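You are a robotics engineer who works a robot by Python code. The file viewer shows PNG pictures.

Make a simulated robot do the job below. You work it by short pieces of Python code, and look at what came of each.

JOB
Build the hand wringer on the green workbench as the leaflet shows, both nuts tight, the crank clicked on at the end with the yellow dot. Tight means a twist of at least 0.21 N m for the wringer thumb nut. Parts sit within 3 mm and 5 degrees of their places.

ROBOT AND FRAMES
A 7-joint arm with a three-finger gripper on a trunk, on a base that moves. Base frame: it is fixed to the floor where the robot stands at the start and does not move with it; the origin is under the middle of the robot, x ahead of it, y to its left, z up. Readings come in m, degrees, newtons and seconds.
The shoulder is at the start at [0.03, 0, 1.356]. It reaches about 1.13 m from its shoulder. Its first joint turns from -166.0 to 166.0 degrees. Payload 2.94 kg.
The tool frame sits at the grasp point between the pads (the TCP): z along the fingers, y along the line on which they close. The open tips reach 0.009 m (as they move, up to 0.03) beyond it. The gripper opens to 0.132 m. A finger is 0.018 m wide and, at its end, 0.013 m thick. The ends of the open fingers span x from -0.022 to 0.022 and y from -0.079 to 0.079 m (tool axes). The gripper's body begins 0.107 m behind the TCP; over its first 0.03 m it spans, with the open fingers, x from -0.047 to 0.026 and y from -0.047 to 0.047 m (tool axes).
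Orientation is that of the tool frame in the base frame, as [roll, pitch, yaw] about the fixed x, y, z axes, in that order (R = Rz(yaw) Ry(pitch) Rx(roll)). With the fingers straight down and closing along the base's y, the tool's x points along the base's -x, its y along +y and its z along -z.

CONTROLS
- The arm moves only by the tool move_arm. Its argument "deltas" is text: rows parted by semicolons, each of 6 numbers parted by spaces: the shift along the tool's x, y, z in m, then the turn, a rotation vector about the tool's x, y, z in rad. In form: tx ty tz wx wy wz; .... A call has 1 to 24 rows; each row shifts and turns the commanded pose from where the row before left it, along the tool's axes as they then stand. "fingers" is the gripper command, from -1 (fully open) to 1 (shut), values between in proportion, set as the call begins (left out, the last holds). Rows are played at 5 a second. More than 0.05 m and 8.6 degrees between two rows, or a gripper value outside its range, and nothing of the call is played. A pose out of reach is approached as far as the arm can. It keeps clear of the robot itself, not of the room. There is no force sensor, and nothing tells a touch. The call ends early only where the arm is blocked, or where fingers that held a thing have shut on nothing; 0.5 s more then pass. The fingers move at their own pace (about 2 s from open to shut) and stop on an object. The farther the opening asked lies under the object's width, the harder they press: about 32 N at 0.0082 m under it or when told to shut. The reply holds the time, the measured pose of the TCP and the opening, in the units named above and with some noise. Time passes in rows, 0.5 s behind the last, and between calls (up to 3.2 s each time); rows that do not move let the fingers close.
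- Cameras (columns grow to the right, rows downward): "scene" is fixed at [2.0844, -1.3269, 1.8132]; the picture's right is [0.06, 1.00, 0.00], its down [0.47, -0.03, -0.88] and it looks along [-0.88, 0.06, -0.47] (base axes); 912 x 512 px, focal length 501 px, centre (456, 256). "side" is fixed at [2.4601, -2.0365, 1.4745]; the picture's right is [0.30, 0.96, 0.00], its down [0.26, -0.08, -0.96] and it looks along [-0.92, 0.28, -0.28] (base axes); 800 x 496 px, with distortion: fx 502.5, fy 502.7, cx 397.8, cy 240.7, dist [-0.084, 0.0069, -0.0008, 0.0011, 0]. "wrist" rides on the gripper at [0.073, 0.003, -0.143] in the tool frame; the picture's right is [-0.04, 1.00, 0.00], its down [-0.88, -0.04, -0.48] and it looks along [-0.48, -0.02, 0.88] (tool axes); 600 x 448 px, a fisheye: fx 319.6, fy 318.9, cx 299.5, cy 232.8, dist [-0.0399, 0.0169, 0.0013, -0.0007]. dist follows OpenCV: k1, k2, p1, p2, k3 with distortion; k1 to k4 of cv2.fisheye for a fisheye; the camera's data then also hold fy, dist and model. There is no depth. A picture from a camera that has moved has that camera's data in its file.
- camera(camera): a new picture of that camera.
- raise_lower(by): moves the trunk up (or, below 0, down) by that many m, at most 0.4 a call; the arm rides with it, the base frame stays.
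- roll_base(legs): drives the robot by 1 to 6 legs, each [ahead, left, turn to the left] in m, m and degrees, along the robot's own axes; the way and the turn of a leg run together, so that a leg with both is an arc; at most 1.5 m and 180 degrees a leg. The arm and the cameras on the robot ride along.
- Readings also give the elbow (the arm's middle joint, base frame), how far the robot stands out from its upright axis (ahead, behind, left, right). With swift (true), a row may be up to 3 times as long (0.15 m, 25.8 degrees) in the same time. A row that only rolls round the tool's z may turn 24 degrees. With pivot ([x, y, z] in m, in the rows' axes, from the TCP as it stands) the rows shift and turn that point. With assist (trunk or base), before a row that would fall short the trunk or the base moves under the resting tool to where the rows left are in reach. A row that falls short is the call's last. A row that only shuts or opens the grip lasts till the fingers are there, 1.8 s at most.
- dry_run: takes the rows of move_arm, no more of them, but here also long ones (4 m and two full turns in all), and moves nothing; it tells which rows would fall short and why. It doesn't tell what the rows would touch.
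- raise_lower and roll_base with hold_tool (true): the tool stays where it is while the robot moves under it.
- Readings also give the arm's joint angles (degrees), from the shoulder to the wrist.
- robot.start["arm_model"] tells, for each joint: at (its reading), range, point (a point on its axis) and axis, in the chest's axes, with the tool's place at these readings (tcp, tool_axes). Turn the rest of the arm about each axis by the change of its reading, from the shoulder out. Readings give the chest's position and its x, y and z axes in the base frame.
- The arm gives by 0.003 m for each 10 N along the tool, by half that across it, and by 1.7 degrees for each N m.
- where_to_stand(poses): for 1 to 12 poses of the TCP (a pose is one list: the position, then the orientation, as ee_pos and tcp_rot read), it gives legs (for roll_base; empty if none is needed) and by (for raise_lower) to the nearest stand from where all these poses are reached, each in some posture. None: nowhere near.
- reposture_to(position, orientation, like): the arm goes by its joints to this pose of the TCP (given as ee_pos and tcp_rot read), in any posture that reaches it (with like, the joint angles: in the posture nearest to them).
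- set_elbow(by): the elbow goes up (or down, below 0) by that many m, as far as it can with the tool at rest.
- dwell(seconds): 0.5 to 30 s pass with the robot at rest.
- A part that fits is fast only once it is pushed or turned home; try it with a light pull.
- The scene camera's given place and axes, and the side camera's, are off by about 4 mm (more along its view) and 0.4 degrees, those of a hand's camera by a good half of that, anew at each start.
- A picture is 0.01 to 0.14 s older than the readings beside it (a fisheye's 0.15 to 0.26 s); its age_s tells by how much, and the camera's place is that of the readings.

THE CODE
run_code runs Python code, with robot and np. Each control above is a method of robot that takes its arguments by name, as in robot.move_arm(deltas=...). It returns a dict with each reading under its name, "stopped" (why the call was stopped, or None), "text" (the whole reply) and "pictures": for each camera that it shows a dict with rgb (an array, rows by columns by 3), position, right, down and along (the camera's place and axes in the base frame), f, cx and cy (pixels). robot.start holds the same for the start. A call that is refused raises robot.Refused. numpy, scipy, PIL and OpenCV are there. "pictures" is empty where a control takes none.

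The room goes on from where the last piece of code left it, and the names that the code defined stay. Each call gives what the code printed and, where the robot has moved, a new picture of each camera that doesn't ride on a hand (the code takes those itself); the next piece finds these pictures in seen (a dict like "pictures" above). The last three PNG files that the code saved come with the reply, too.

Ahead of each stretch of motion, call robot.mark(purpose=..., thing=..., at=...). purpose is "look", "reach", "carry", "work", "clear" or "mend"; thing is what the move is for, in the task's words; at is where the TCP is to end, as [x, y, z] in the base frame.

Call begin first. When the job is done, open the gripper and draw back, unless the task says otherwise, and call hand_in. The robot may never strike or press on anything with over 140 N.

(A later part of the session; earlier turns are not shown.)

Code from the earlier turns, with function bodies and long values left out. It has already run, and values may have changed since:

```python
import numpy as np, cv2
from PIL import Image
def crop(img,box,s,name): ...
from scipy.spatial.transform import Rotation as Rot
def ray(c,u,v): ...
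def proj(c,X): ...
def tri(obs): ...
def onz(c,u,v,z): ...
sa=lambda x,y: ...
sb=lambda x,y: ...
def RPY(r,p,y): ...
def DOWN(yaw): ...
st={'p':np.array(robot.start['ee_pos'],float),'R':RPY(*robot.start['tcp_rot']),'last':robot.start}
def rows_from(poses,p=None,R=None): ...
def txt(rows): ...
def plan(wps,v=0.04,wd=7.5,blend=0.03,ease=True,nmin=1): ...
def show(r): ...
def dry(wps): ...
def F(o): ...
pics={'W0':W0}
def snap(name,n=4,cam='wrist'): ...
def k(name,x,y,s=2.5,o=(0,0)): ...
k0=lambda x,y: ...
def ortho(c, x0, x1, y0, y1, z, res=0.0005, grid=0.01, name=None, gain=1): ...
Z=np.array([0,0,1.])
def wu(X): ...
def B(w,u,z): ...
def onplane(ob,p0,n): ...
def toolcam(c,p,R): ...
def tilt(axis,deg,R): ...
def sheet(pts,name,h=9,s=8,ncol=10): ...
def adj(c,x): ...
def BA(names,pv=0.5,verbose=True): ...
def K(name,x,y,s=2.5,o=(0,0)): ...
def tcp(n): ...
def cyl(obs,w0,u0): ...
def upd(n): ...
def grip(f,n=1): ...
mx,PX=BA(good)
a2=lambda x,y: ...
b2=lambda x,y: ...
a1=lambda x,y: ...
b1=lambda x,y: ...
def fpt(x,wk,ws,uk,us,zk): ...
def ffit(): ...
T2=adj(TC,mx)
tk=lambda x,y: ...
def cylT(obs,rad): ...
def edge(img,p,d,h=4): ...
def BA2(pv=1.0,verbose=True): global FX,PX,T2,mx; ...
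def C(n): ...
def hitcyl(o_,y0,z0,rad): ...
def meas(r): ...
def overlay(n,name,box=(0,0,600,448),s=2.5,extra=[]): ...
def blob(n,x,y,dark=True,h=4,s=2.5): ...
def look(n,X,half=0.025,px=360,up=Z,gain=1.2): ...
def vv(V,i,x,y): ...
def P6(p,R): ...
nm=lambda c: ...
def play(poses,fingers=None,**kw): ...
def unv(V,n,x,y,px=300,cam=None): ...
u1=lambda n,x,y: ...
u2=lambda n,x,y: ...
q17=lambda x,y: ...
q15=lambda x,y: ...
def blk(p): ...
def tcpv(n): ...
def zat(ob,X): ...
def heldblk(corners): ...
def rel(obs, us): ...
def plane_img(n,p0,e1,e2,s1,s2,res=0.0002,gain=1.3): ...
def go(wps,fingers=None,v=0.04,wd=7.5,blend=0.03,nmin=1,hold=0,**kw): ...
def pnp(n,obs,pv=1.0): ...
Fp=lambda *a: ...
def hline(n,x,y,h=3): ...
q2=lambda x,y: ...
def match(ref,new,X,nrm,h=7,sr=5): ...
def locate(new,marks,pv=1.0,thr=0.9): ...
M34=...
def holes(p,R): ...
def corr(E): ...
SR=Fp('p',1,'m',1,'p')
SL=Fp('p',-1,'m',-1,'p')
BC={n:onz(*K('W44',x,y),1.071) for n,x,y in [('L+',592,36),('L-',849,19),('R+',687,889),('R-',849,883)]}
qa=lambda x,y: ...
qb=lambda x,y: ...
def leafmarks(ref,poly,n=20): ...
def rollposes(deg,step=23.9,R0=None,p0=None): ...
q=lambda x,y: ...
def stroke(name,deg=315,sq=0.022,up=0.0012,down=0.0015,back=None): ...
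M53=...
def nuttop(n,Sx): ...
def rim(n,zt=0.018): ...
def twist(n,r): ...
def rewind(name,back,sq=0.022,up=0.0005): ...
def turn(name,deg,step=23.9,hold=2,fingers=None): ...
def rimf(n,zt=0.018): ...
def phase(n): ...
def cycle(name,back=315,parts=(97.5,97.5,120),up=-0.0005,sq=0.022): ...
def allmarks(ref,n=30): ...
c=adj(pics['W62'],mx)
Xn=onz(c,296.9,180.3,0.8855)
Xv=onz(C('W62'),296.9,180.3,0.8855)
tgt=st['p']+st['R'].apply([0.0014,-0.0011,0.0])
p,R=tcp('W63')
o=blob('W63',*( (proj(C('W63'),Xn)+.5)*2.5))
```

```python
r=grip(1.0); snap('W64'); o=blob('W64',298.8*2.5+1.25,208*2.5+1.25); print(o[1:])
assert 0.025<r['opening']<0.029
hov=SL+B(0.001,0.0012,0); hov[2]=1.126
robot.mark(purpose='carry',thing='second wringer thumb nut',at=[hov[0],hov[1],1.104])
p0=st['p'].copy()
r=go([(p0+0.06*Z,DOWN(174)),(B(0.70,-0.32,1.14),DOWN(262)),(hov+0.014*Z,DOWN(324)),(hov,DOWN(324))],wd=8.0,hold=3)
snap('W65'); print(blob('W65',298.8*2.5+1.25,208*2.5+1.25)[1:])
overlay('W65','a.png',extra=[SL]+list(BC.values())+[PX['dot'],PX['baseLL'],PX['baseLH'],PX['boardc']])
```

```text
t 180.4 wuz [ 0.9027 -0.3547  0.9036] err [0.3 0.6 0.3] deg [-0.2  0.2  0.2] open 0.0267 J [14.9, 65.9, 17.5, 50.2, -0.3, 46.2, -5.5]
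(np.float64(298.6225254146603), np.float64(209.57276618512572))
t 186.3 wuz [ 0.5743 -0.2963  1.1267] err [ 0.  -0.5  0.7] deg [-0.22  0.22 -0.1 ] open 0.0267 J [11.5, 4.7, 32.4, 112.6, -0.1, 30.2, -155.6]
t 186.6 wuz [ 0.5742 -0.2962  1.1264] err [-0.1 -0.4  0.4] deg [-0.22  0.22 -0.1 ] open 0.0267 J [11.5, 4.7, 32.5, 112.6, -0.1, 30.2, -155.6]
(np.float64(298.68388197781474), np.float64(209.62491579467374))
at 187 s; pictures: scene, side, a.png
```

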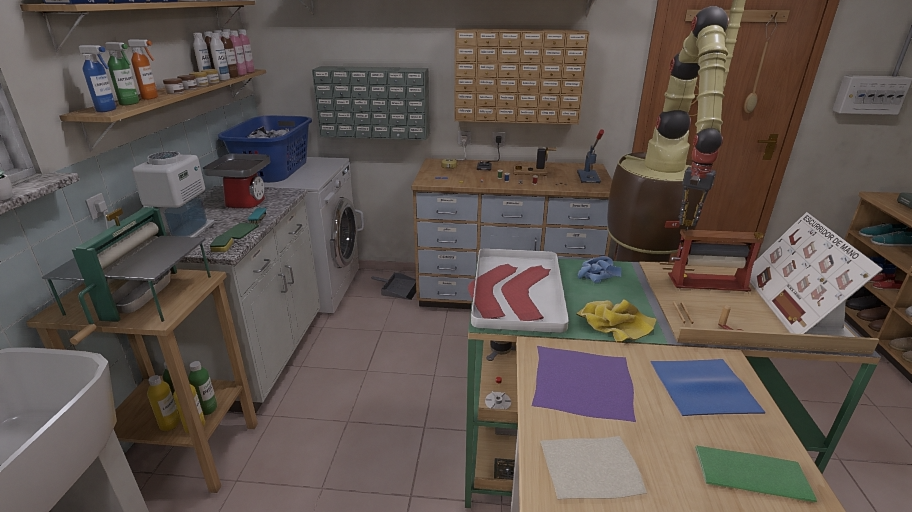

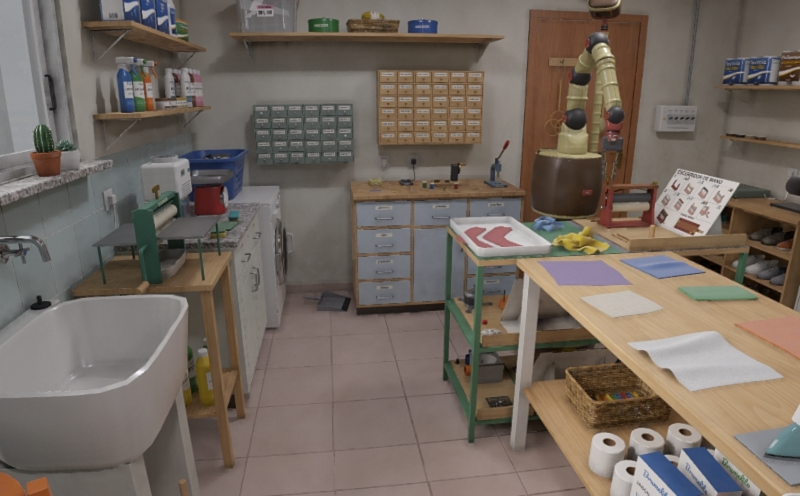

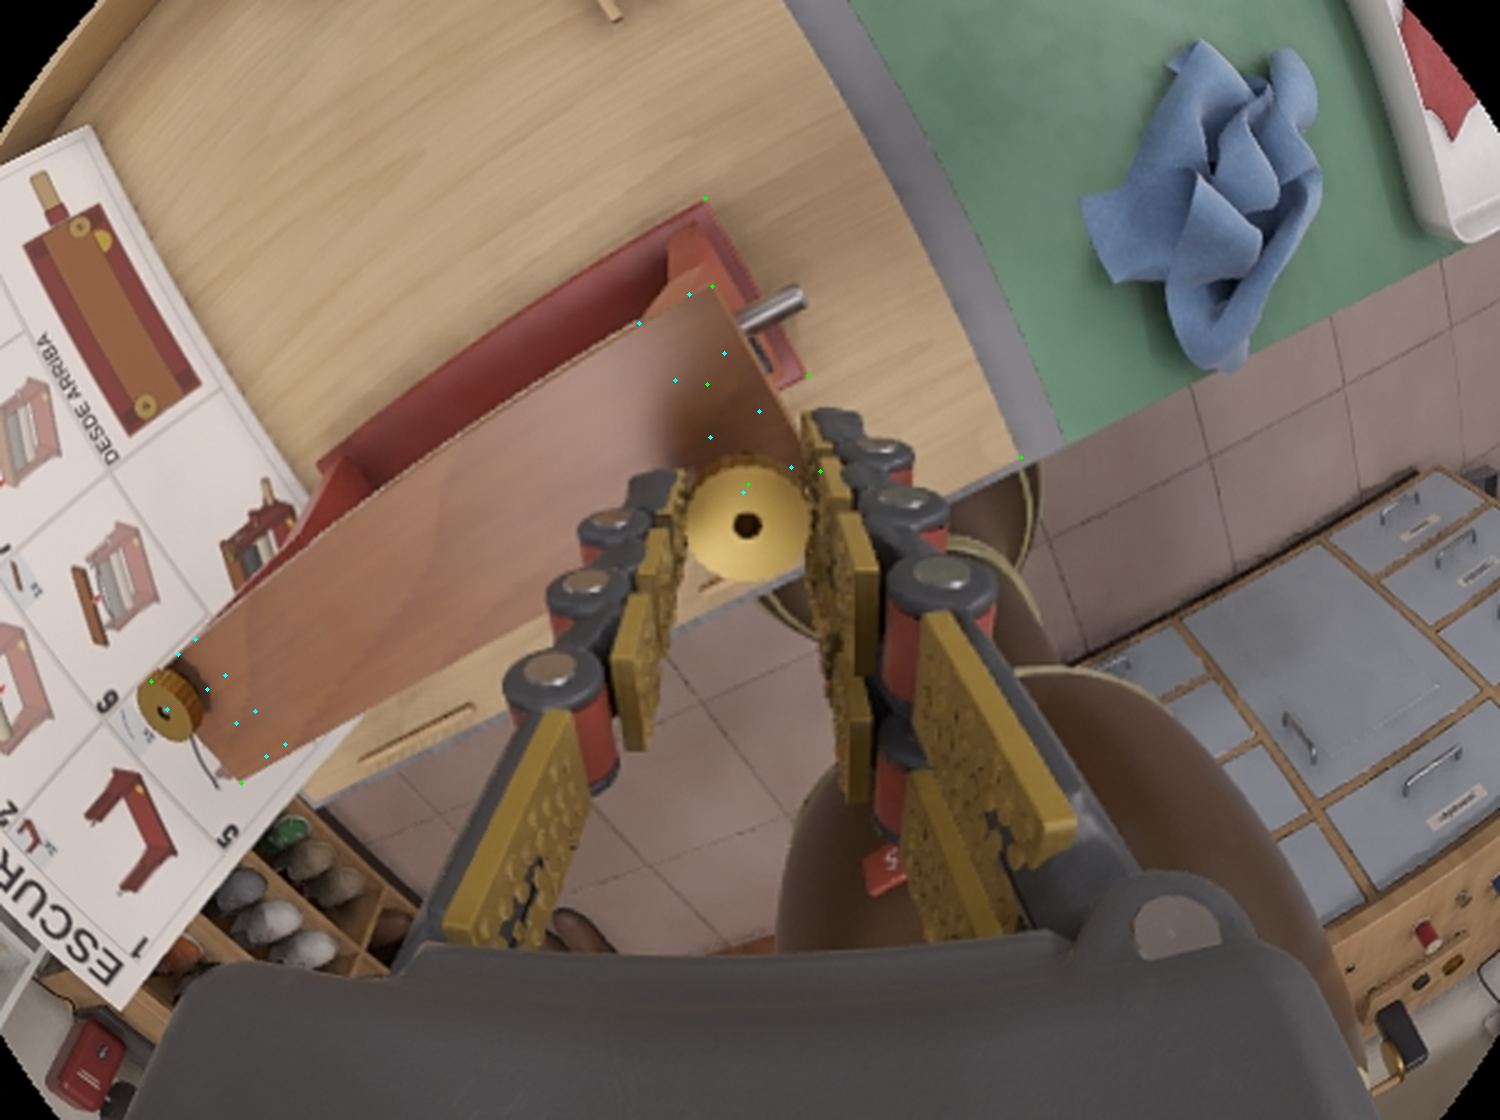

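```python
def tiles(n,Xs,file,h=16,s=10,cols=4):
    c=C(n); out=[]; org=[]
    for X in Xs:
        uv=proj(c,X); x0,y0=int(np.clip(round(uv[0])-h,0,600-2*h)),int(np.clip(round(uv[1])-h,0,448-2*h)); org.append((x0,y0))
        im=np.array(Image.fromarray(c['rgb'][y0:y0+2*h,x0:x0+2*h]).resize((2*h*s,2*h*s),Image.LANCZOS)); im=np.clip(im*1.25,0,255).astype(np.uint8)
        q=(uv+.5-[x0,y0])*s; cv2.circle(im,(int(q[0]),int(q[1])),2,(0,255,0),-1); cv2.putText(im,'%d (%d,%d)'%(len(out),q[0],q[1]),(4,14),0,.5,(0,255,255),1); out.append(im)
    while len(out)%cols: out.append(out[0]*0)
    Image.fromarray(np.vstack([np.hstack(out[i:i+cols]) for i in range(0,len(out),cols)])).save(file)
    return lambda x,y:k(n,x%(2*h*s),y%(2*h*s),s,org[(y//(2*h*s))*cols+x//(2*h*s)])
XL=[BC['L+'],BC['R-'],PX['baseLH'],PX['baseLL'],PX['baseRH'],PX['boardc'],SR+0.001*Z,B(0.5911,-0.3309,0.964),PX['nutpic'],PX['nutpic2'],PX['leafBR'],M34[5][1]]
tk=tiles('W65',XL,'a.png'); print(wu(tcpv('W65')[0]))
```

```text
[ 0.5742 -0.297   1.1258]
at 187 s; pictures: a.png
```

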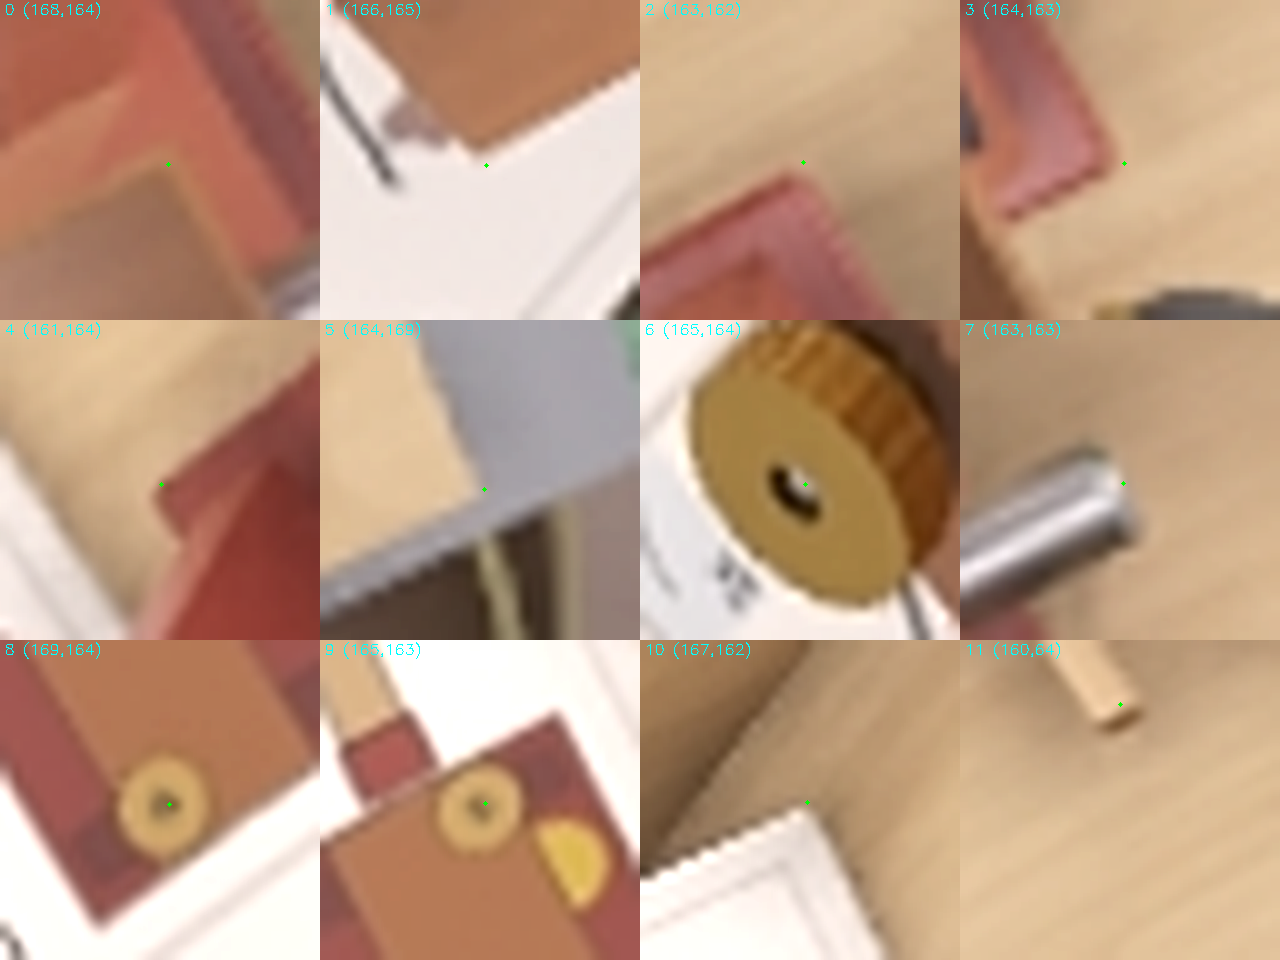

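```python
obs=[(XL[0],tk(169,163)),(XL[1],tk(480,159)),(XL[2],tk(799,168)),(XL[3],tk(1119,166)),(XL[4],tk(152,490)),(XL[5],tk(483,490)),(XL[6],tk(795,492)),(XL[8],tk(163,805)),(XL[9],tk(480,807)),(XL[10],tk(806,803)),(XL[11],tk(1118,711))]
p,R=pnp('W65',obs); print(wu(p), np.degrees((R*st['R'].inv()).as_rotvec()).round(2))
# nut in the tool
o,d=ray(T2,298.68,209.62)
for zt in (0.017,0.0175,0.018): print(zt,(o+d*(zt-o[2])/d[2]).round(4))
o,d=ray(T2,298.85,207.9); print((o+d*(0.018-o[2])/d[2]).round(4))
NH2=np.array([-0.0010,0.0001,0.0326])
print('nut bottom - stud',wu(p+R.apply(NH2)-SL))
def rimfit(n):
    im=pics[n]['rgb']; pts=[]
    for a in np.radians(np.r_[50:131:10]): pts.append(edge(im,np.array([298.7,209.5])+23*np.array([np.cos(a),np.sin(a)]),[np.cos(a),np.sin(a)]))
    return np.array(pts)
crop(np.hstack([pics[x]['rgb'][165:245,260:340] for x in ['W47','W64','W65']]),(0,0,240,80),6,'a.png')
```

```text
W65 pnp [-0.4  0.5  0.3  2.7  2.3  0.2] [-0.2  0.  -0.1  1.   0.1 -0.2  0.1  0.1  0.4 -0.2 -0.2  0.4  0.4 -0.4
  0.   0.2  0.1 -0.2 -0.3  0.1 -0.1 -0.4]
[ 0.574  -0.2968  1.1256] [-0.27  0.12 -0.12]
0.017 [-0.0009  0.0001  0.017 ]
0.0175 [-0.0011  0.0001  0.0175]
0.018 [-0.0014  0.0001  0.018 ]
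[-0.0003  0.0003  0.018 ]
nut bottom - stud [-0.0002  0.0004  0.0083]
at 187 s; pictures: a.png
```

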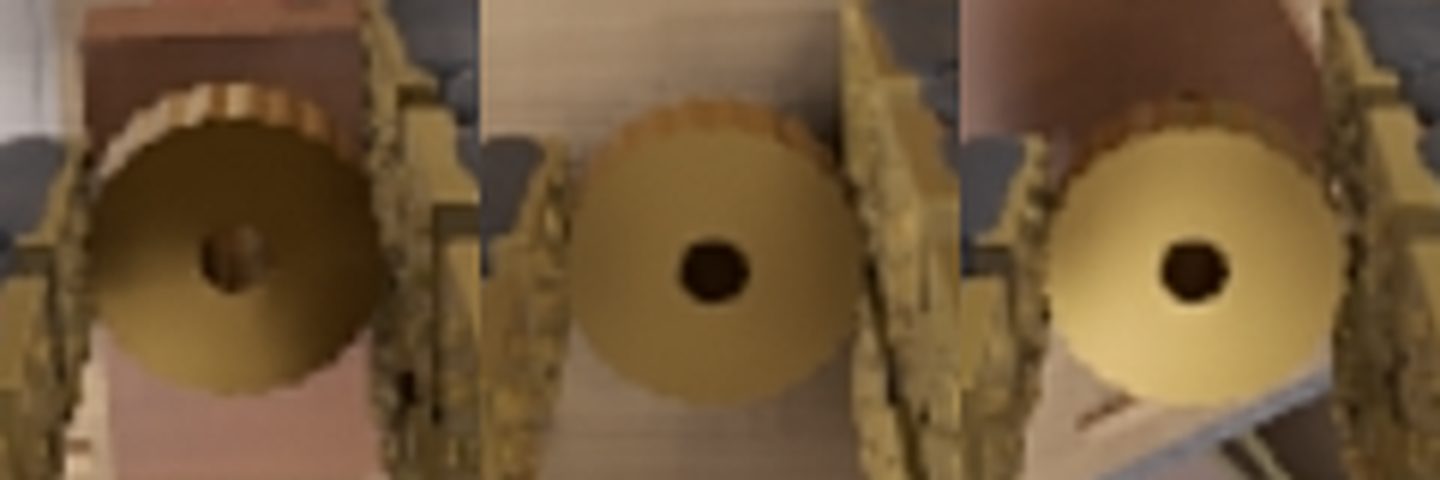

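```python
M65=[('W65',X,Z) for X in [BC['R-'],PX['baseLH'],PX['baseRH'],PX['boardc'],SR+0.001*Z,M34[5][1]]]
nl=[m[2] for m in M53 if abs(wu(m[1])[0]-0.735)<0.002][0]
M65+=[('W65',X,nl) for X in [PX['nutpic'],PX['nutpic2'],PX['leafBR'],PX['6'],PX['5'],PX['dot1']]]
tgt=st['p']+B(0.0002,-0.0003,0); tgt[2]=1.1125
r=go([(tgt,None)],v=0.005,hold=2); snap('W66'); p,R=locate('W66',M65); print(wu(p),wu(p+R.apply(NH2)-SL),blob('W66',298.8*2.5+1.25,208*2.5+1.25)[1:])
crop(np.hstack([pics[x]['rgb'][165:245,260:340] for x in ['W65','W66']]),(0,0,160,80),7,'a.png')
```

```text
t 187.9 wuz [ 0.5728 -0.2974  1.1129] err [-1.6 -1.3  0.4] deg [-0.22  0.22 -0.1 ] open 0.0267 J [11.5, 5.8, 33.4, 112.2, -0.1, 28.5, -155.6]
11 of 12
W66 pnp [-0.9  1.3  1.4  0.1  1.2 -0.6] [-0.5  0.5 -0.4  0.4 -0.1 -0.   0.3 -0.1  0.3 -0.  -0.  -0.  -0.   0.1
 -0.  -0.1  0.1 -0.1  0.  -0.2  0.1 -0.1]
[ 0.5744 -0.2972  1.1131] [ 0.0002 -0.0001 -0.0042] (np.float64(298.67664650424086), np.float64(210.08059338357046))
at 188 s; pictures: scene, side, a.png
```

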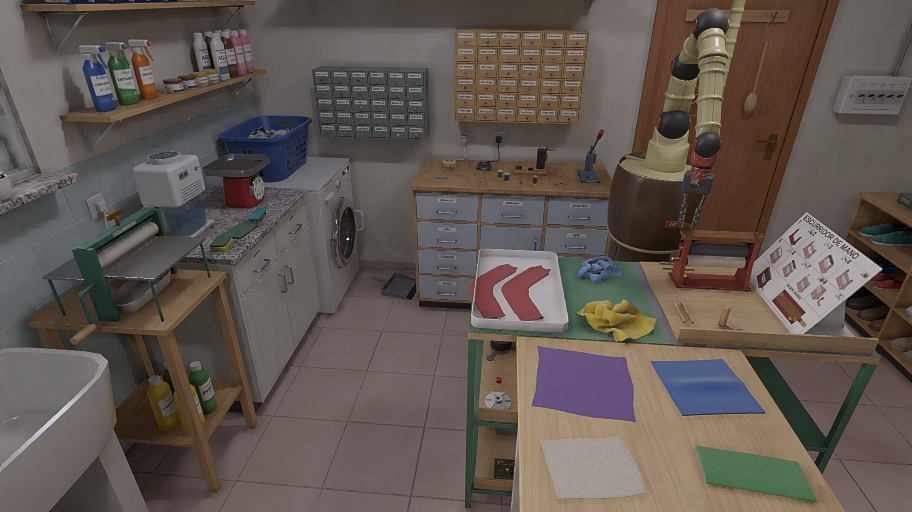

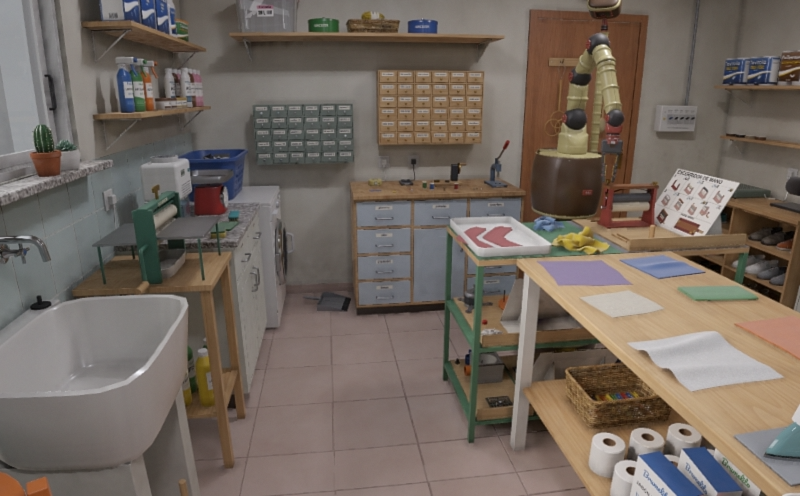

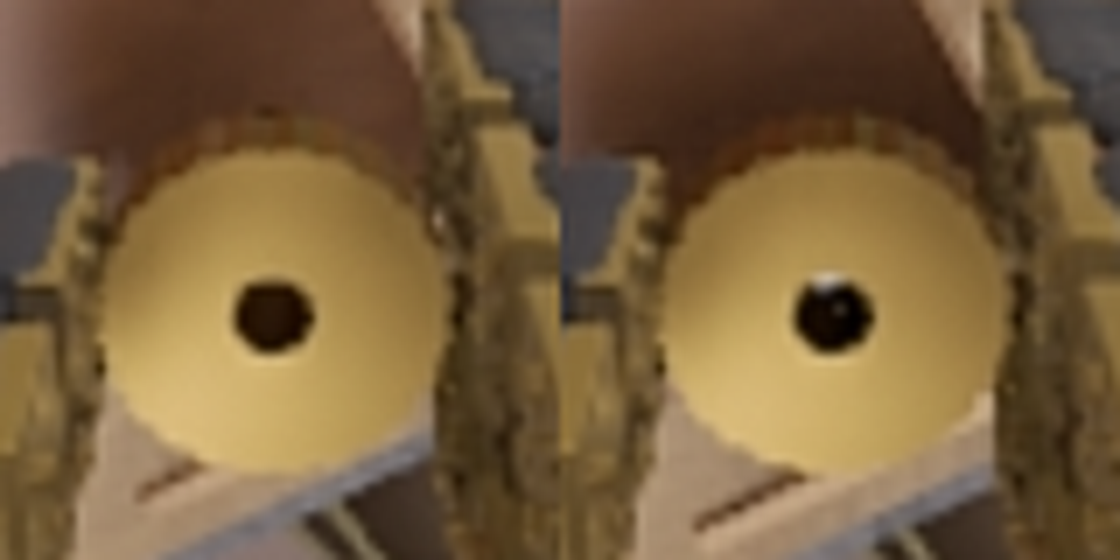

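```python
tgt=st['p'].copy(); tgt[2]=1.1037
r=go([(tgt,None)],v=0.005,hold=2); snap('W67'); p,R=locate('W67',M65); print(wu(p),wu(p+R.apply(NH2)-SL),blob('W67',298.8*2.5+1.25,208*2.5+1.25)[1:])
print(twist('W67',r),phase('W67'))
if 1.105<p[2]<1.1092:
    robot.mark(purpose='work',thing='second wringer thumb nut',at=list(st['p']))
    pv=np.array([-0.001,0.0001,0.0]); ps=rollposes(315); rows=rows_from(ps+[ps[-1]]*2)
    print(robot.dry_run(deltas=txt(rows))['text'])
    r=robot.move_arm(deltas=txt(rows),pivot=list(pv),fingers=F(0.022)); print(r['text'])
    R1=ps[-1][1]; st['p']=st['p']+st['R'].apply(pv)-R1.apply(pv); st['R']=R1; st['last']=r
    snap('W68'); print(meas(r),wu(tcp('W68')[0]),twist('W68',r),phase('W68'))
    crop(np.hstack([pics[x]['rgb'][165:245,260:340] for x in ['W67','W68']]),(0,0,160,80),7,'a.png')
    overlay('W68','b.png',s=2,extra=XL)
```

```text
t 189.0 wuz [ 0.5744 -0.2967  1.1093] err [-0.  -0.6  5.6] deg [-0.18  0.09 -0.1 ] open 0.0267 J [11.6, 6.4, 33.7, 111.8, 0.0, 28.1, -155.7]
11 of 12
W67 pnp [-1.1 -0.7 -0.1  2.   1.7  1. ] [-1.6  0.7 -0.2  0.4 -0.1  0.1  0.9 -0.3  0.3 -0.1  0.   0.  -0.1  0.1
  0.  -0.1  0.1 -0.1 -0.  -0.1  0.  -0.1]
[ 0.5749 -0.2968  1.1091] [ 0.0007  0.0004 -0.0082] (np.float64(299.13249734607217), np.float64(211.17290339702762))
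0.08 [2.8, 0.25, 4.6, 0.4]
every row is in reach
clock: 192.5
ee_pos: [0.5176, -0.3874, 1.1066]
tcp_rot: [-179.8, 0.3, 9.2]
opening: 0.0267
joint angles: [11.5, 5.8, 34.8, 111.1, 0.3, 28.3, 158.8]
elbow: [0.2907, -0.3394, 1.7224]
joints allow a turn about the tool's z of: [10.0, -330.0]
trunk travel left (down, up): [-0.42, 0.12]
robot x, y, heading: [0.0615, -0.3032, -0.2]
stands out: [0.552, 0.27, 0.27, 0.27]
chest position: [0.0655, -0.2992, 1.3553]
chest axes: [[1.0, -0.0041, -0.0029], [0.0041, 1.0, -0.0006], [0.0029, 0.0006, 1.0]]
[ 0.5744 -0.2967  1.1066] [ 0.5744 -0.2969  1.1057] -0.13 [-0.9, 0.7, 3.1, 0.37]
at 193 s; pictures: scene, side, a.png, b.png
```

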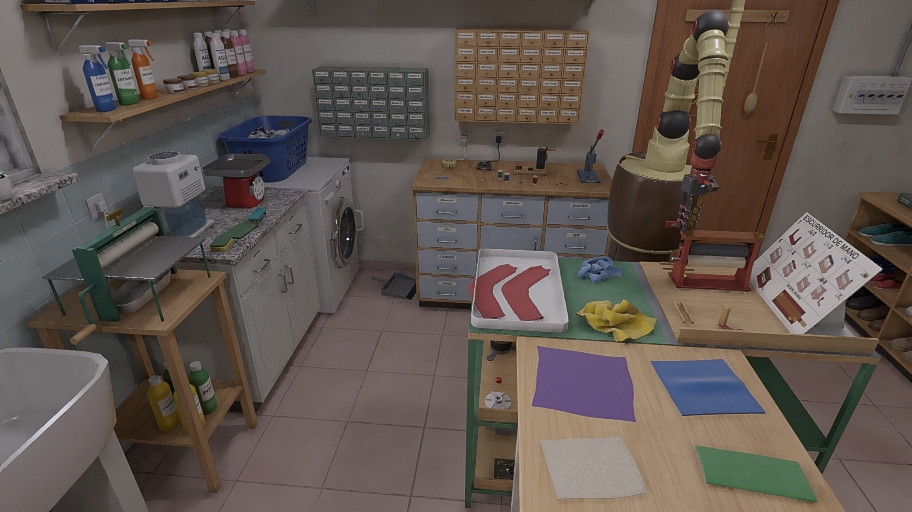

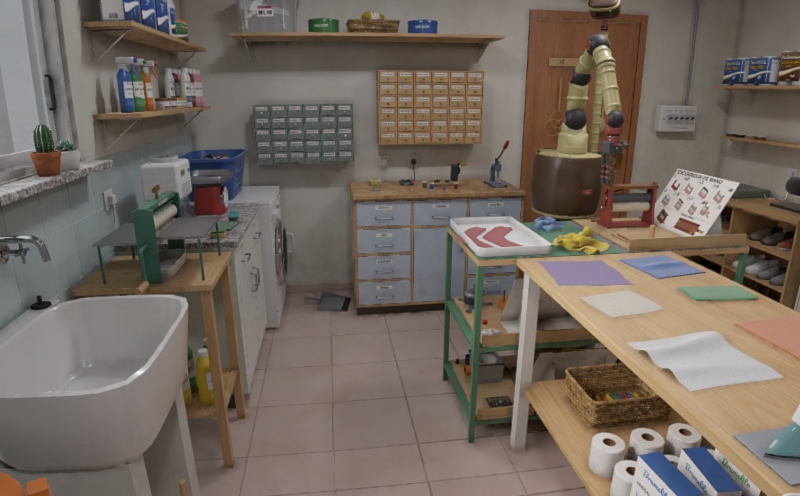

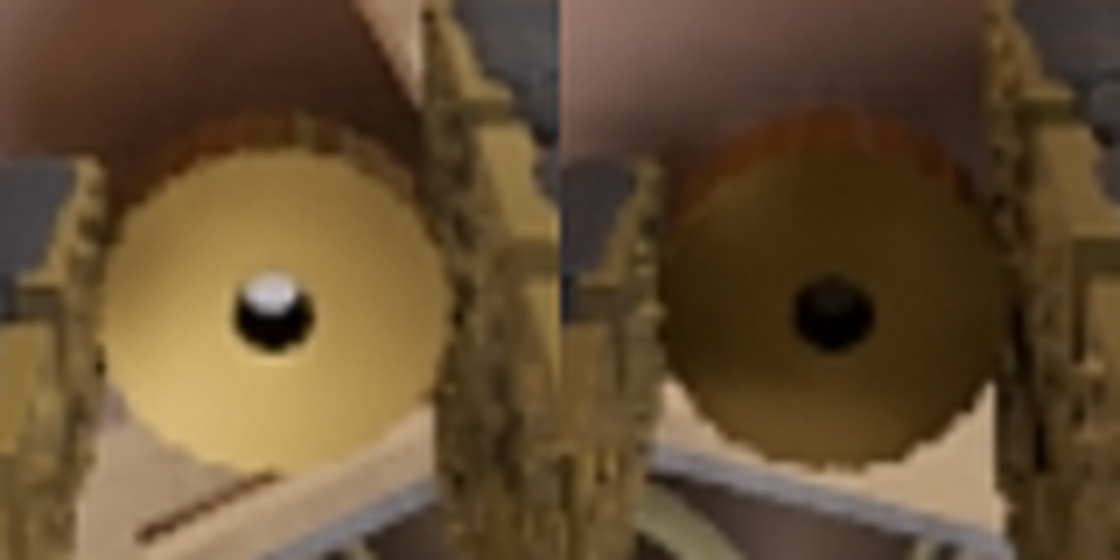

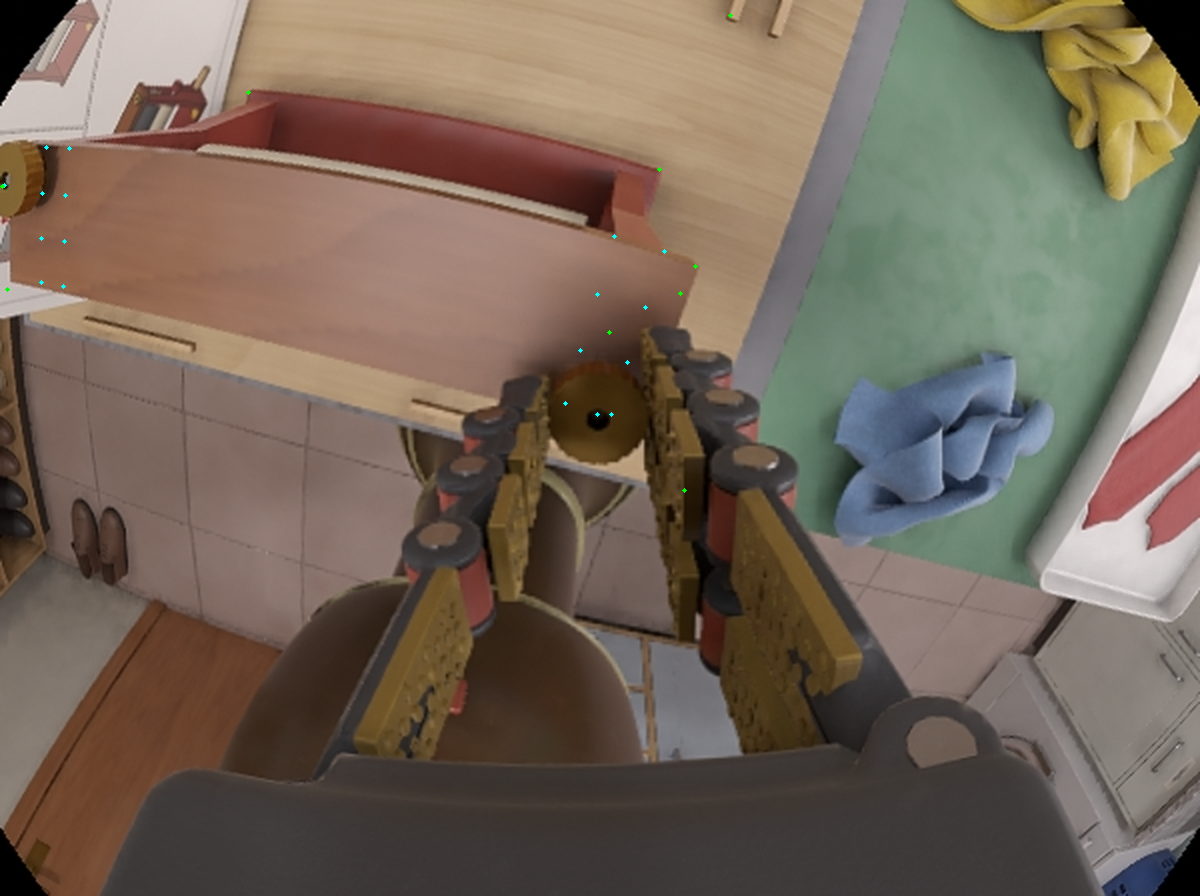

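```python
def stroke2(name,pg,deg=315,down=0.0015,sq=0.022):
    R1=st['R']*Rot.from_rotvec([0,0,-np.radians(8)])
    r=play([(st['p'],st['R']),(pg,R1)]+rollposes(-(deg-8),R0=R1,p0=pg),fingers=F(0.038))
    r=grip(F(sq)); c=snap(name+'a'); z0=(r['ee_pos'][2]+tcp(name+'a')[0][2])/2; j0=r['joint angles'][6]
    print('twist',twist(name+'a',r),phase(name+'a'))
    assert 0.025<r['opening']<0.029
    R1=st['R']*Rot.from_rotvec([0,0,np.radians(8)]); p1=st['p']-down*Z
    ps=[(p1,R1)]+rollposes(deg-8,R0=R1,p0=p1); r=play(ps+[ps[-1]]*2)
    c=snap(name+'b'); z1=(r['ee_pos'][2]+tcp(name+'b')[0][2])/2
    print('z',round(z0,4),round(z1,4),'J7 turned',r['joint angles'][6]-j0,'twist',twist(name+'b',r),phase(name+'b'))
    return r
print(wu(st['p']))
r=stroke2('W69',B(0.5735,-0.2960,1.106))
crop(np.hstack([pics[x]['rgb'][165:245,260:340] for x in ['W67','W69a','W68','W69b']]),(0,0,320,80),5,'a.png')
p,R=locate('W69a',M65); print(wu(p))
```

```text
[ 0.5744 -0.2953  1.1037]
t 196.6 wuz [ 0.573  -0.2977  1.1068] err [-0.5 -1.7  0.8] deg [-0.22 -0.22  0.4 ] open 0.0386 J [11.5, 5.8, 34.7, 112.0, -0.3, 27.0, -155.8]
t 198.1 wuz [ 0.5737 -0.2949  1.1064] err [0.2 1.1 0.4] deg [-0.22 -0.22  0.4 ] open 0.027 J [11.5, 5.8, 34.7, 112.0, -0.2, 26.9, -155.8]
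twist -0.34 [4.9, 0.42, 3.0, 0.33]
t 201.6 wuz [ 0.5732 -0.2955  1.1057] err [-0.3  0.5  1.2] deg [ 0.13 -0.06 -0.2 ] open 0.027 J [11.6, 5.4, 35.9, 111.0, 0.5, 27.5, 158.8]
z 1.1057 1.1055 J7 turned 314.6 twist 0.13 [-0.4, 1.08, 2.5, 0.39]
11 of 12
W69a pnp [-1.2  0.3 -0.8  1.1  0.5  0.5] [-2.1  0.9 -0.3  0.3 -0.1  0.2  1.9 -0.7  0.2  0.1  0.  -0.  -0.  -0.
  0.1 -0.   0.  -0.2 -0.1 -0.3  0.  -0.2]
[ 0.5738 -0.2964  1.1058]
at 202 s; pictures: scene, side, a.png
```

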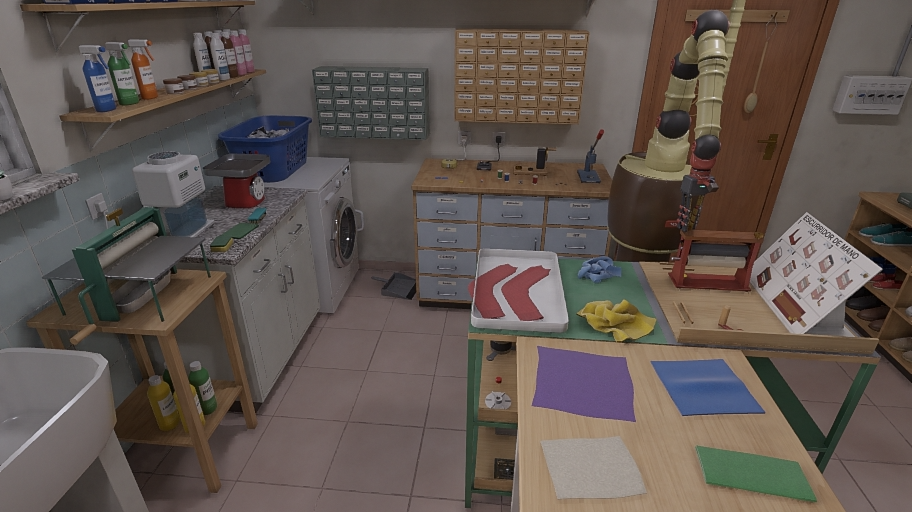

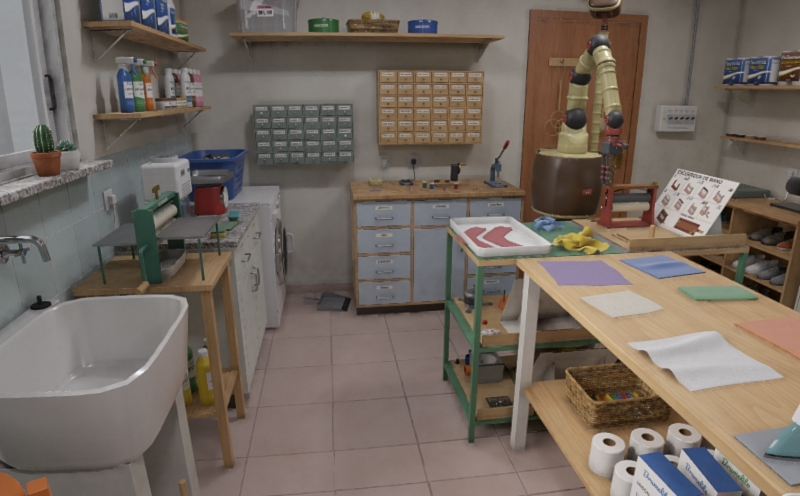

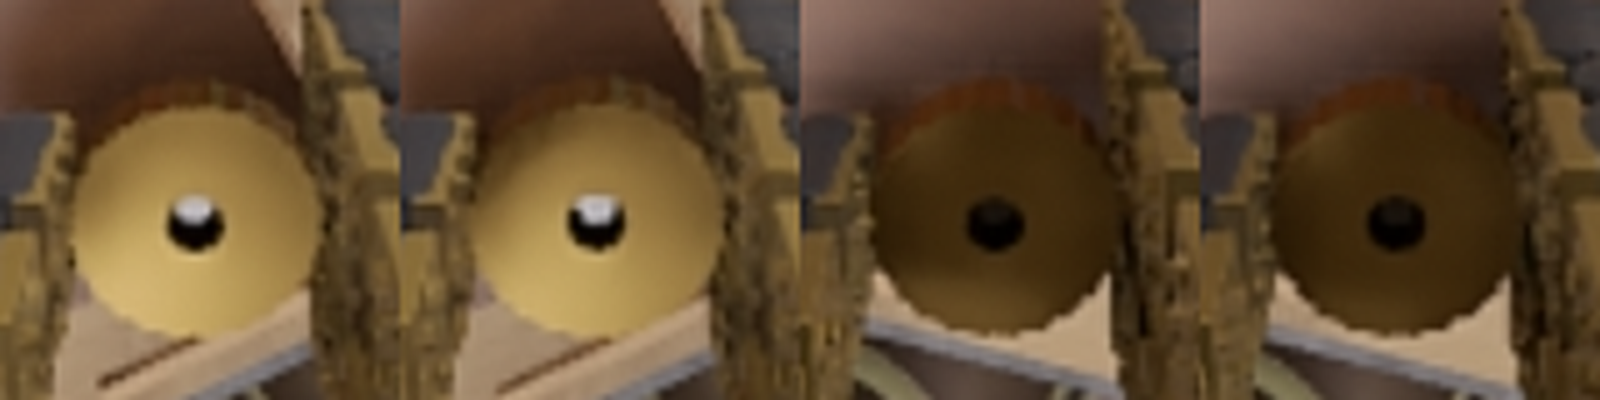

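```python
r=stroke2('W70',B(0.5734,-0.2961,1.1056))
assert abs(twist('W70b',r))<0.3
r=stroke2('W71',B(0.5734,-0.2961,1.1048))
crop(np.vstack([np.hstack([pics[x]['rgb'][175:240,265:335] for x in L]) for L in (['W67','W69a','W70a','W71a'],['W68','W69b','W70b','W71b'],['W52','W53a','W55a','W56'])]),(0,0,280,195),6,'a.png')
p,R=locate('W71a',M65); print(wu(p))
```

```text
t 205.9 wuz [ 0.5735 -0.296   1.1066] err [0.1 0.1 1. ] deg [-0.18 -0.36  0.2 ] open 0.0378 J [11.5, 4.8, 36.4, 110.7, -0.1, 27.7, -155.9]
t 207.4 wuz [ 0.5752 -0.2972  1.1066] err [ 1.8 -1.1  1. ] deg [-0.13 -0.27  0.2 ] open 0.0271 J [11.5, 4.8, 36.5, 110.7, -0.1, 27.6, -156.0]
twist -0.23 [3.3, 0.33, 4.3, 0.44]
t 210.9 wuz [ 0.575  -0.2957  1.1045] err [1.6 0.4 0.4] deg [ 0.06 -0.19 -0.  ] open 0.0266 J [11.5, 4.2, 37.6, 110.1, 0.3, 27.6, 159.0]
z 1.1068 1.1046 J7 turned 315.0 twist -0.04 [2.3, 0.54, 4.6, 0.47]
t 215.2 wuz [ 0.5748 -0.2962  1.1058] err [ 1.4 -0.1  1. ] deg [-0.13  0.18  0.3 ] open 0.0381 J [11.5, 4.1, 38.0, 109.5, -0.1, 28.4, -155.9]
t 216.7 wuz [ 0.5735 -0.2956  1.1047] err [ 0.1  0.5 -0.1] deg [-0.05  0.13  0.3 ] open 0.0267 J [11.5, 5.6, 35.7, 111.0, 0.0, 27.6, -156.0]
twist -0.3 [5.3, 0.28, 4.4, 0.39]
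t 220.2 wuz [ 0.5744 -0.2952  1.104 ] err [1.  0.9 0.7] deg [ 0.19  0.06 -0.1 ] open 0.0267 J [11.7, 5.2, 36.6, 110.3, 0.5, 27.7, 158.8]
z 1.1042 1.1033 J7 turned 314.8 twist 0.09 [5.4, 1.1, 4.0, 0.44]
11 of 12
W71a pnp [-0.3  0.8 -0.9  0.3  1.1  0.5] [-1.9  1.  -0.2  0.6 -0.1  0.   1.6 -0.3  0.2  0.1  0.  -0.1 -0.1 -0.1
  0.   0.   0.  -0.1 -0.1 -0.2  0.1 -0.1]
[ 0.5748 -0.2967  1.1048]
at 220 s; pictures: scene, side, a.png
```

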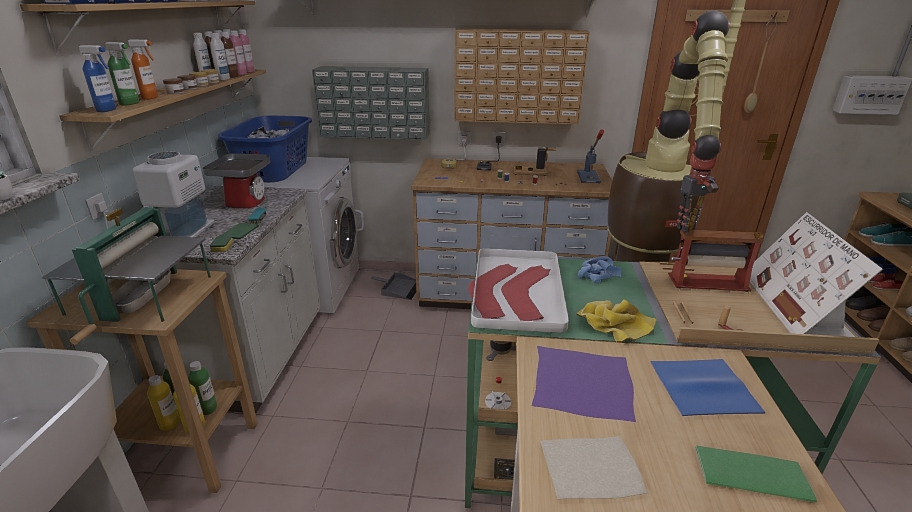

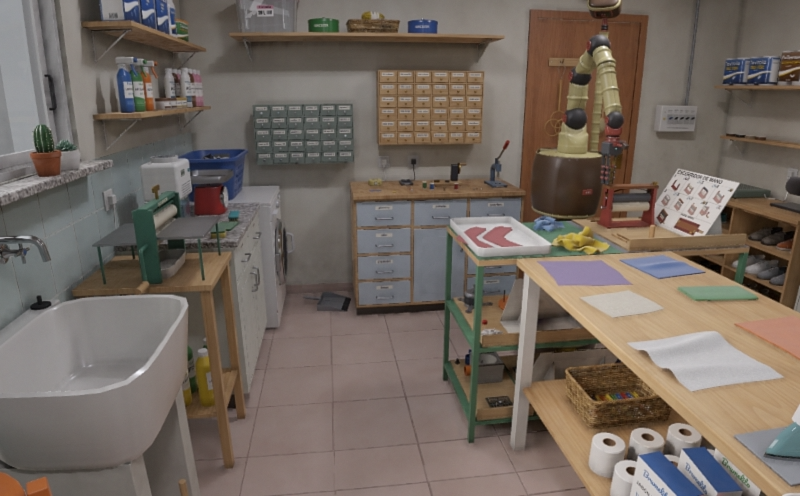

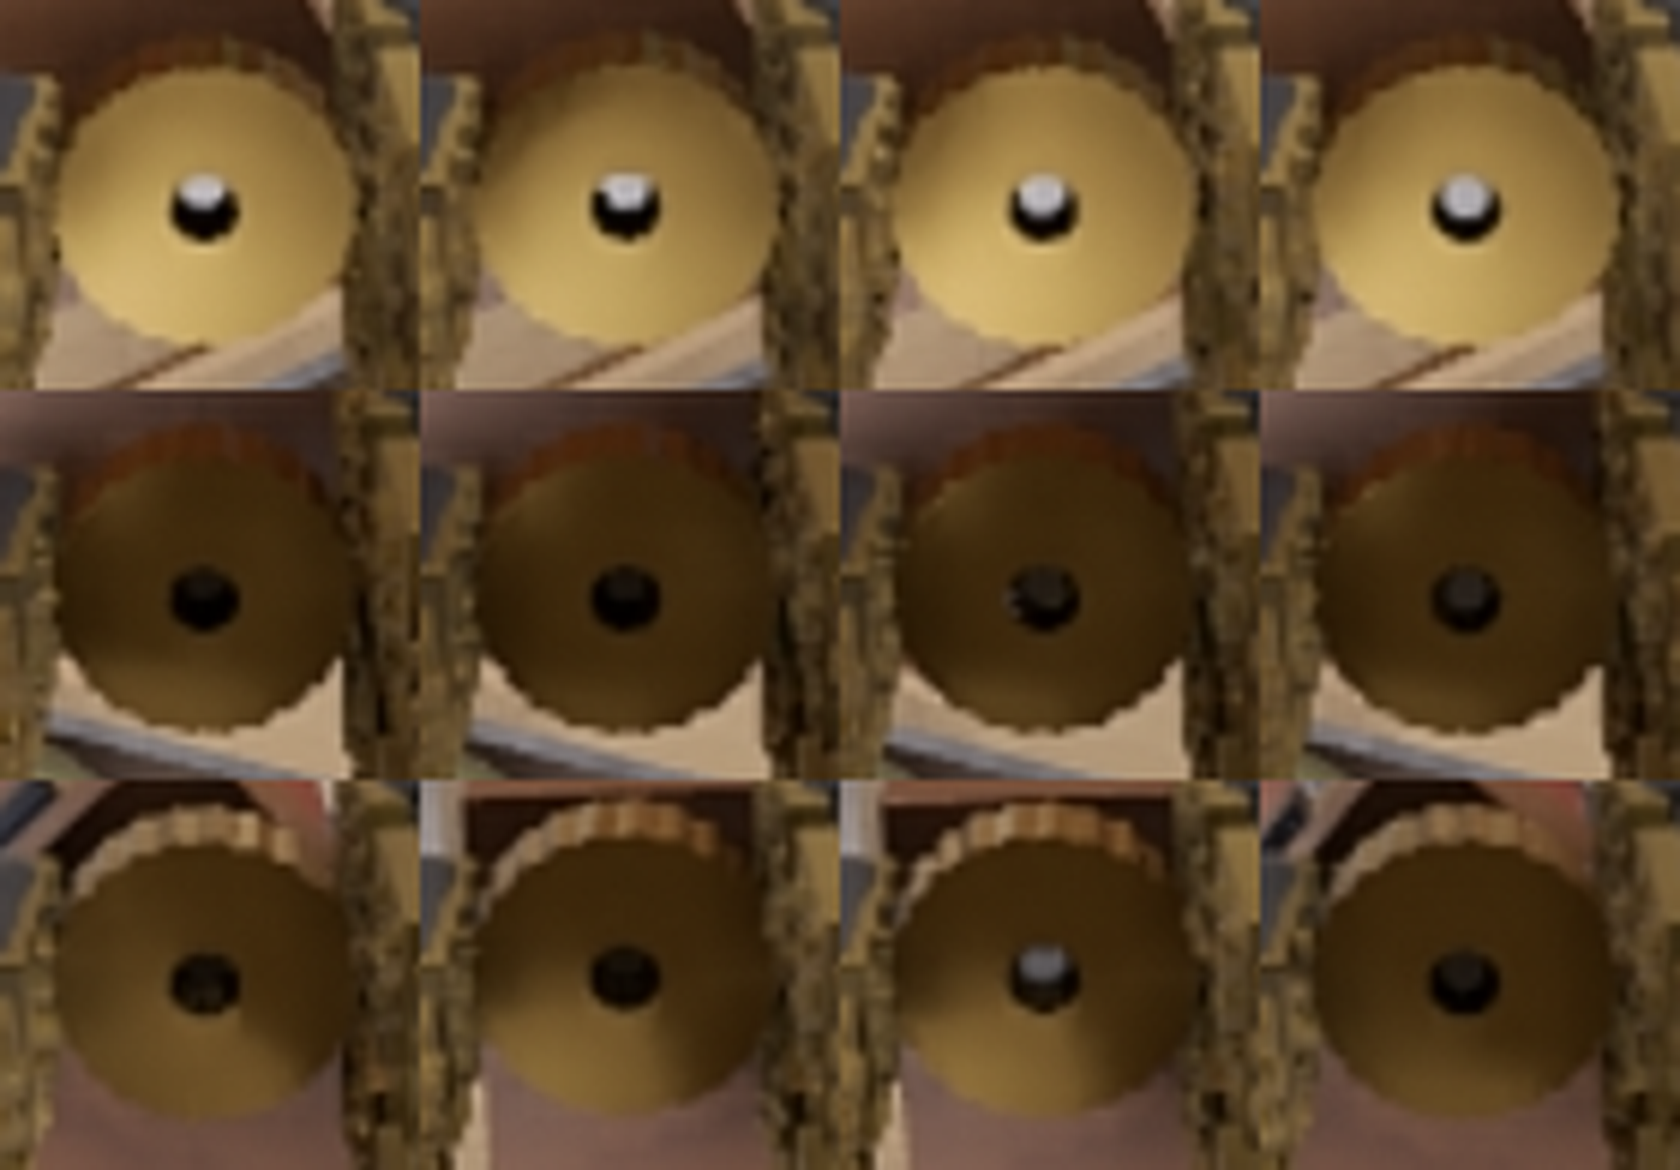

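```python
r=rewind('W72',315,up=0.0007)
t,ph=turn('W73',202.5)
crop(np.hstack([pics[x]['rgb'][175:240,265:335] for x in ['W71a','W72','W73','W61']]),(0,0,280,65),6,'a.png')
```

```text
t 224.5 wuz [ 0.5743 -0.296   1.1041] err [0.9 0.1 0.1] deg [-0.13  0.18  0.2 ] open 0.0379 J [11.5, 6.1, 35.1, 111.2, -0.3, 27.6, -155.8]
t 225.7 wuz [ 0.5739 -0.2957  1.1042] err [0.5 0.4 0.2] deg [-0.09 -0.18  0.5 ] open 0.0271 J [11.6, 5.9, 35.2, 111.4, 0.0, 27.2, -156.1]
twist -0.47 phase [4.8, 0.5, 4.5, 0.36]
t 228.2 wuz [ 0.5739 -0.2956  1.1043] err [0.5 0.5 0.3] deg [0.02 0.28 0.1 ] open 0.0271 J [11.6, 5.5, 36.0, 110.7, 0.2, 27.9, 46.4]
twist -0.13 phase [-3.0, 0.94, 0.2, 0.3]
at 228 s; pictures: scene, side, a.png
```

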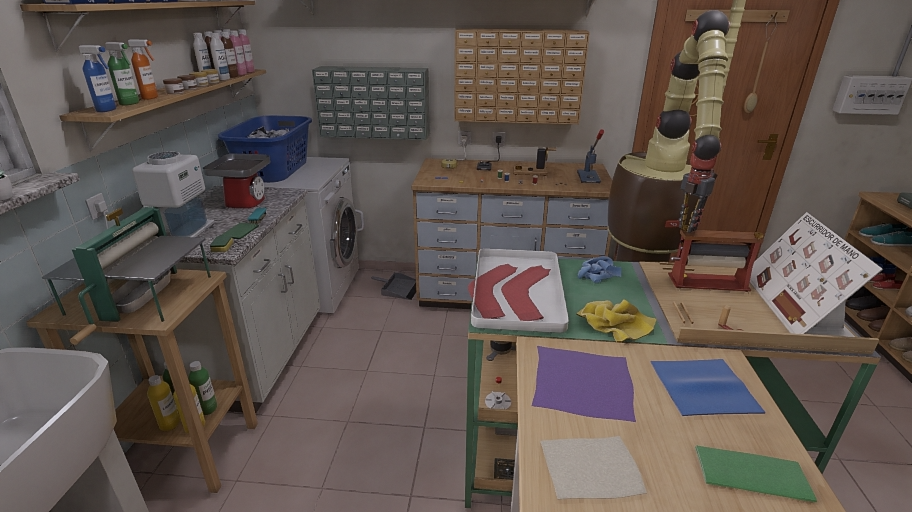

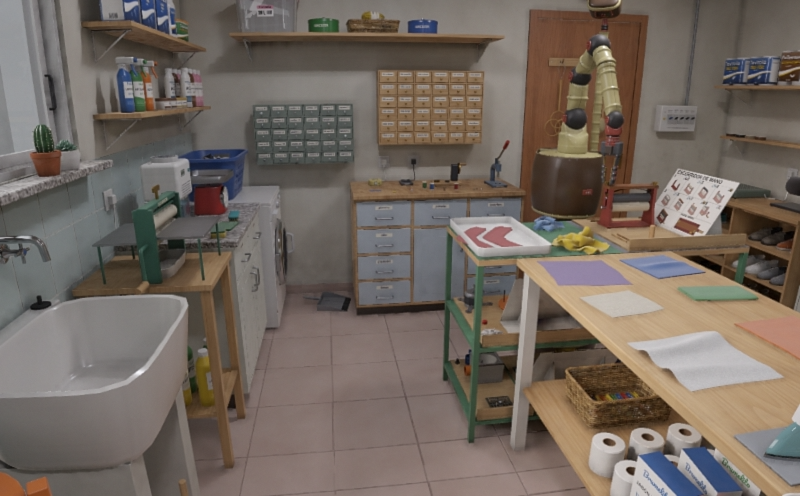

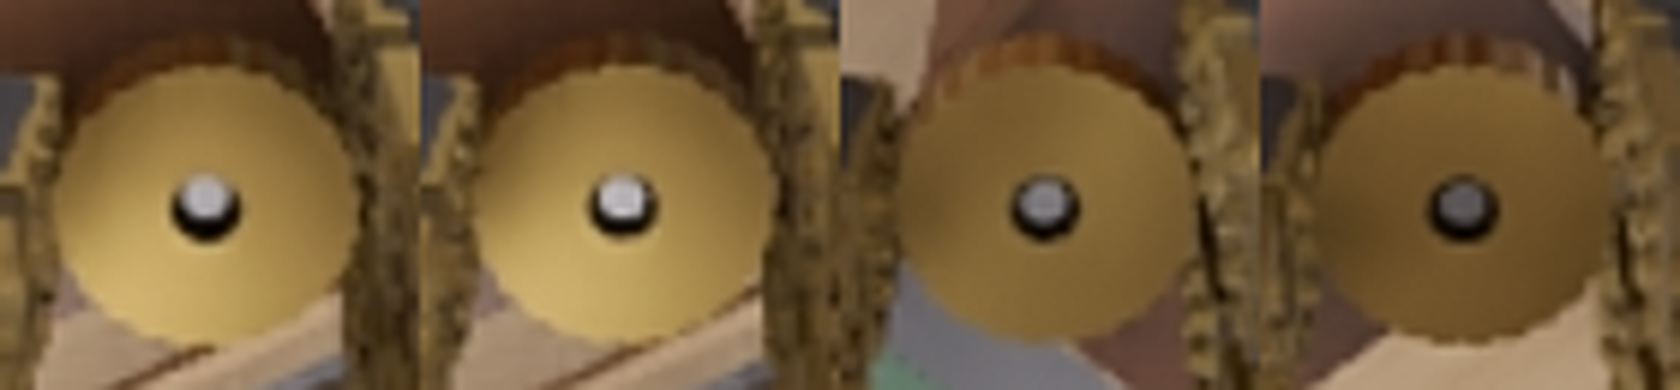

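```python
ps=[(st['p'],st['R'])]*2+rollposes(37.5,step=6)
r=play(ps+[ps[-1]]*1,fingers=1.0); snap('W74'); print('twist',twist('W74',r),phase('W74'),np.degrees((st['R'].inv()*tcp('W74')[1]).as_rotvec()).round(2))
crop(np.hstack([pics[x]['rgb'][175:240,265:335] for x in ['W72','W73','W74','W61']]),(0,0,280,65),6,'a.png')
overlay('W74','b.png',s=2.5,extra=XL+[BC['L-'],BC['R+']])
```

```text
t 231.0 wuz [ 0.5742 -0.2953  1.104 ] err [0.8 0.8 0. ] deg [0.1  0.01 0.6 ] open 0.0272 J [11.7, 5.3, 36.2, 110.8, 0.6, 27.6, 82.9]
twist -0.58 [0.9, 0.29, 2.4, 0.38] [ 0.04  0.35 -0.56]
at 231 s; pictures: scene, side, a.png, b.png
```

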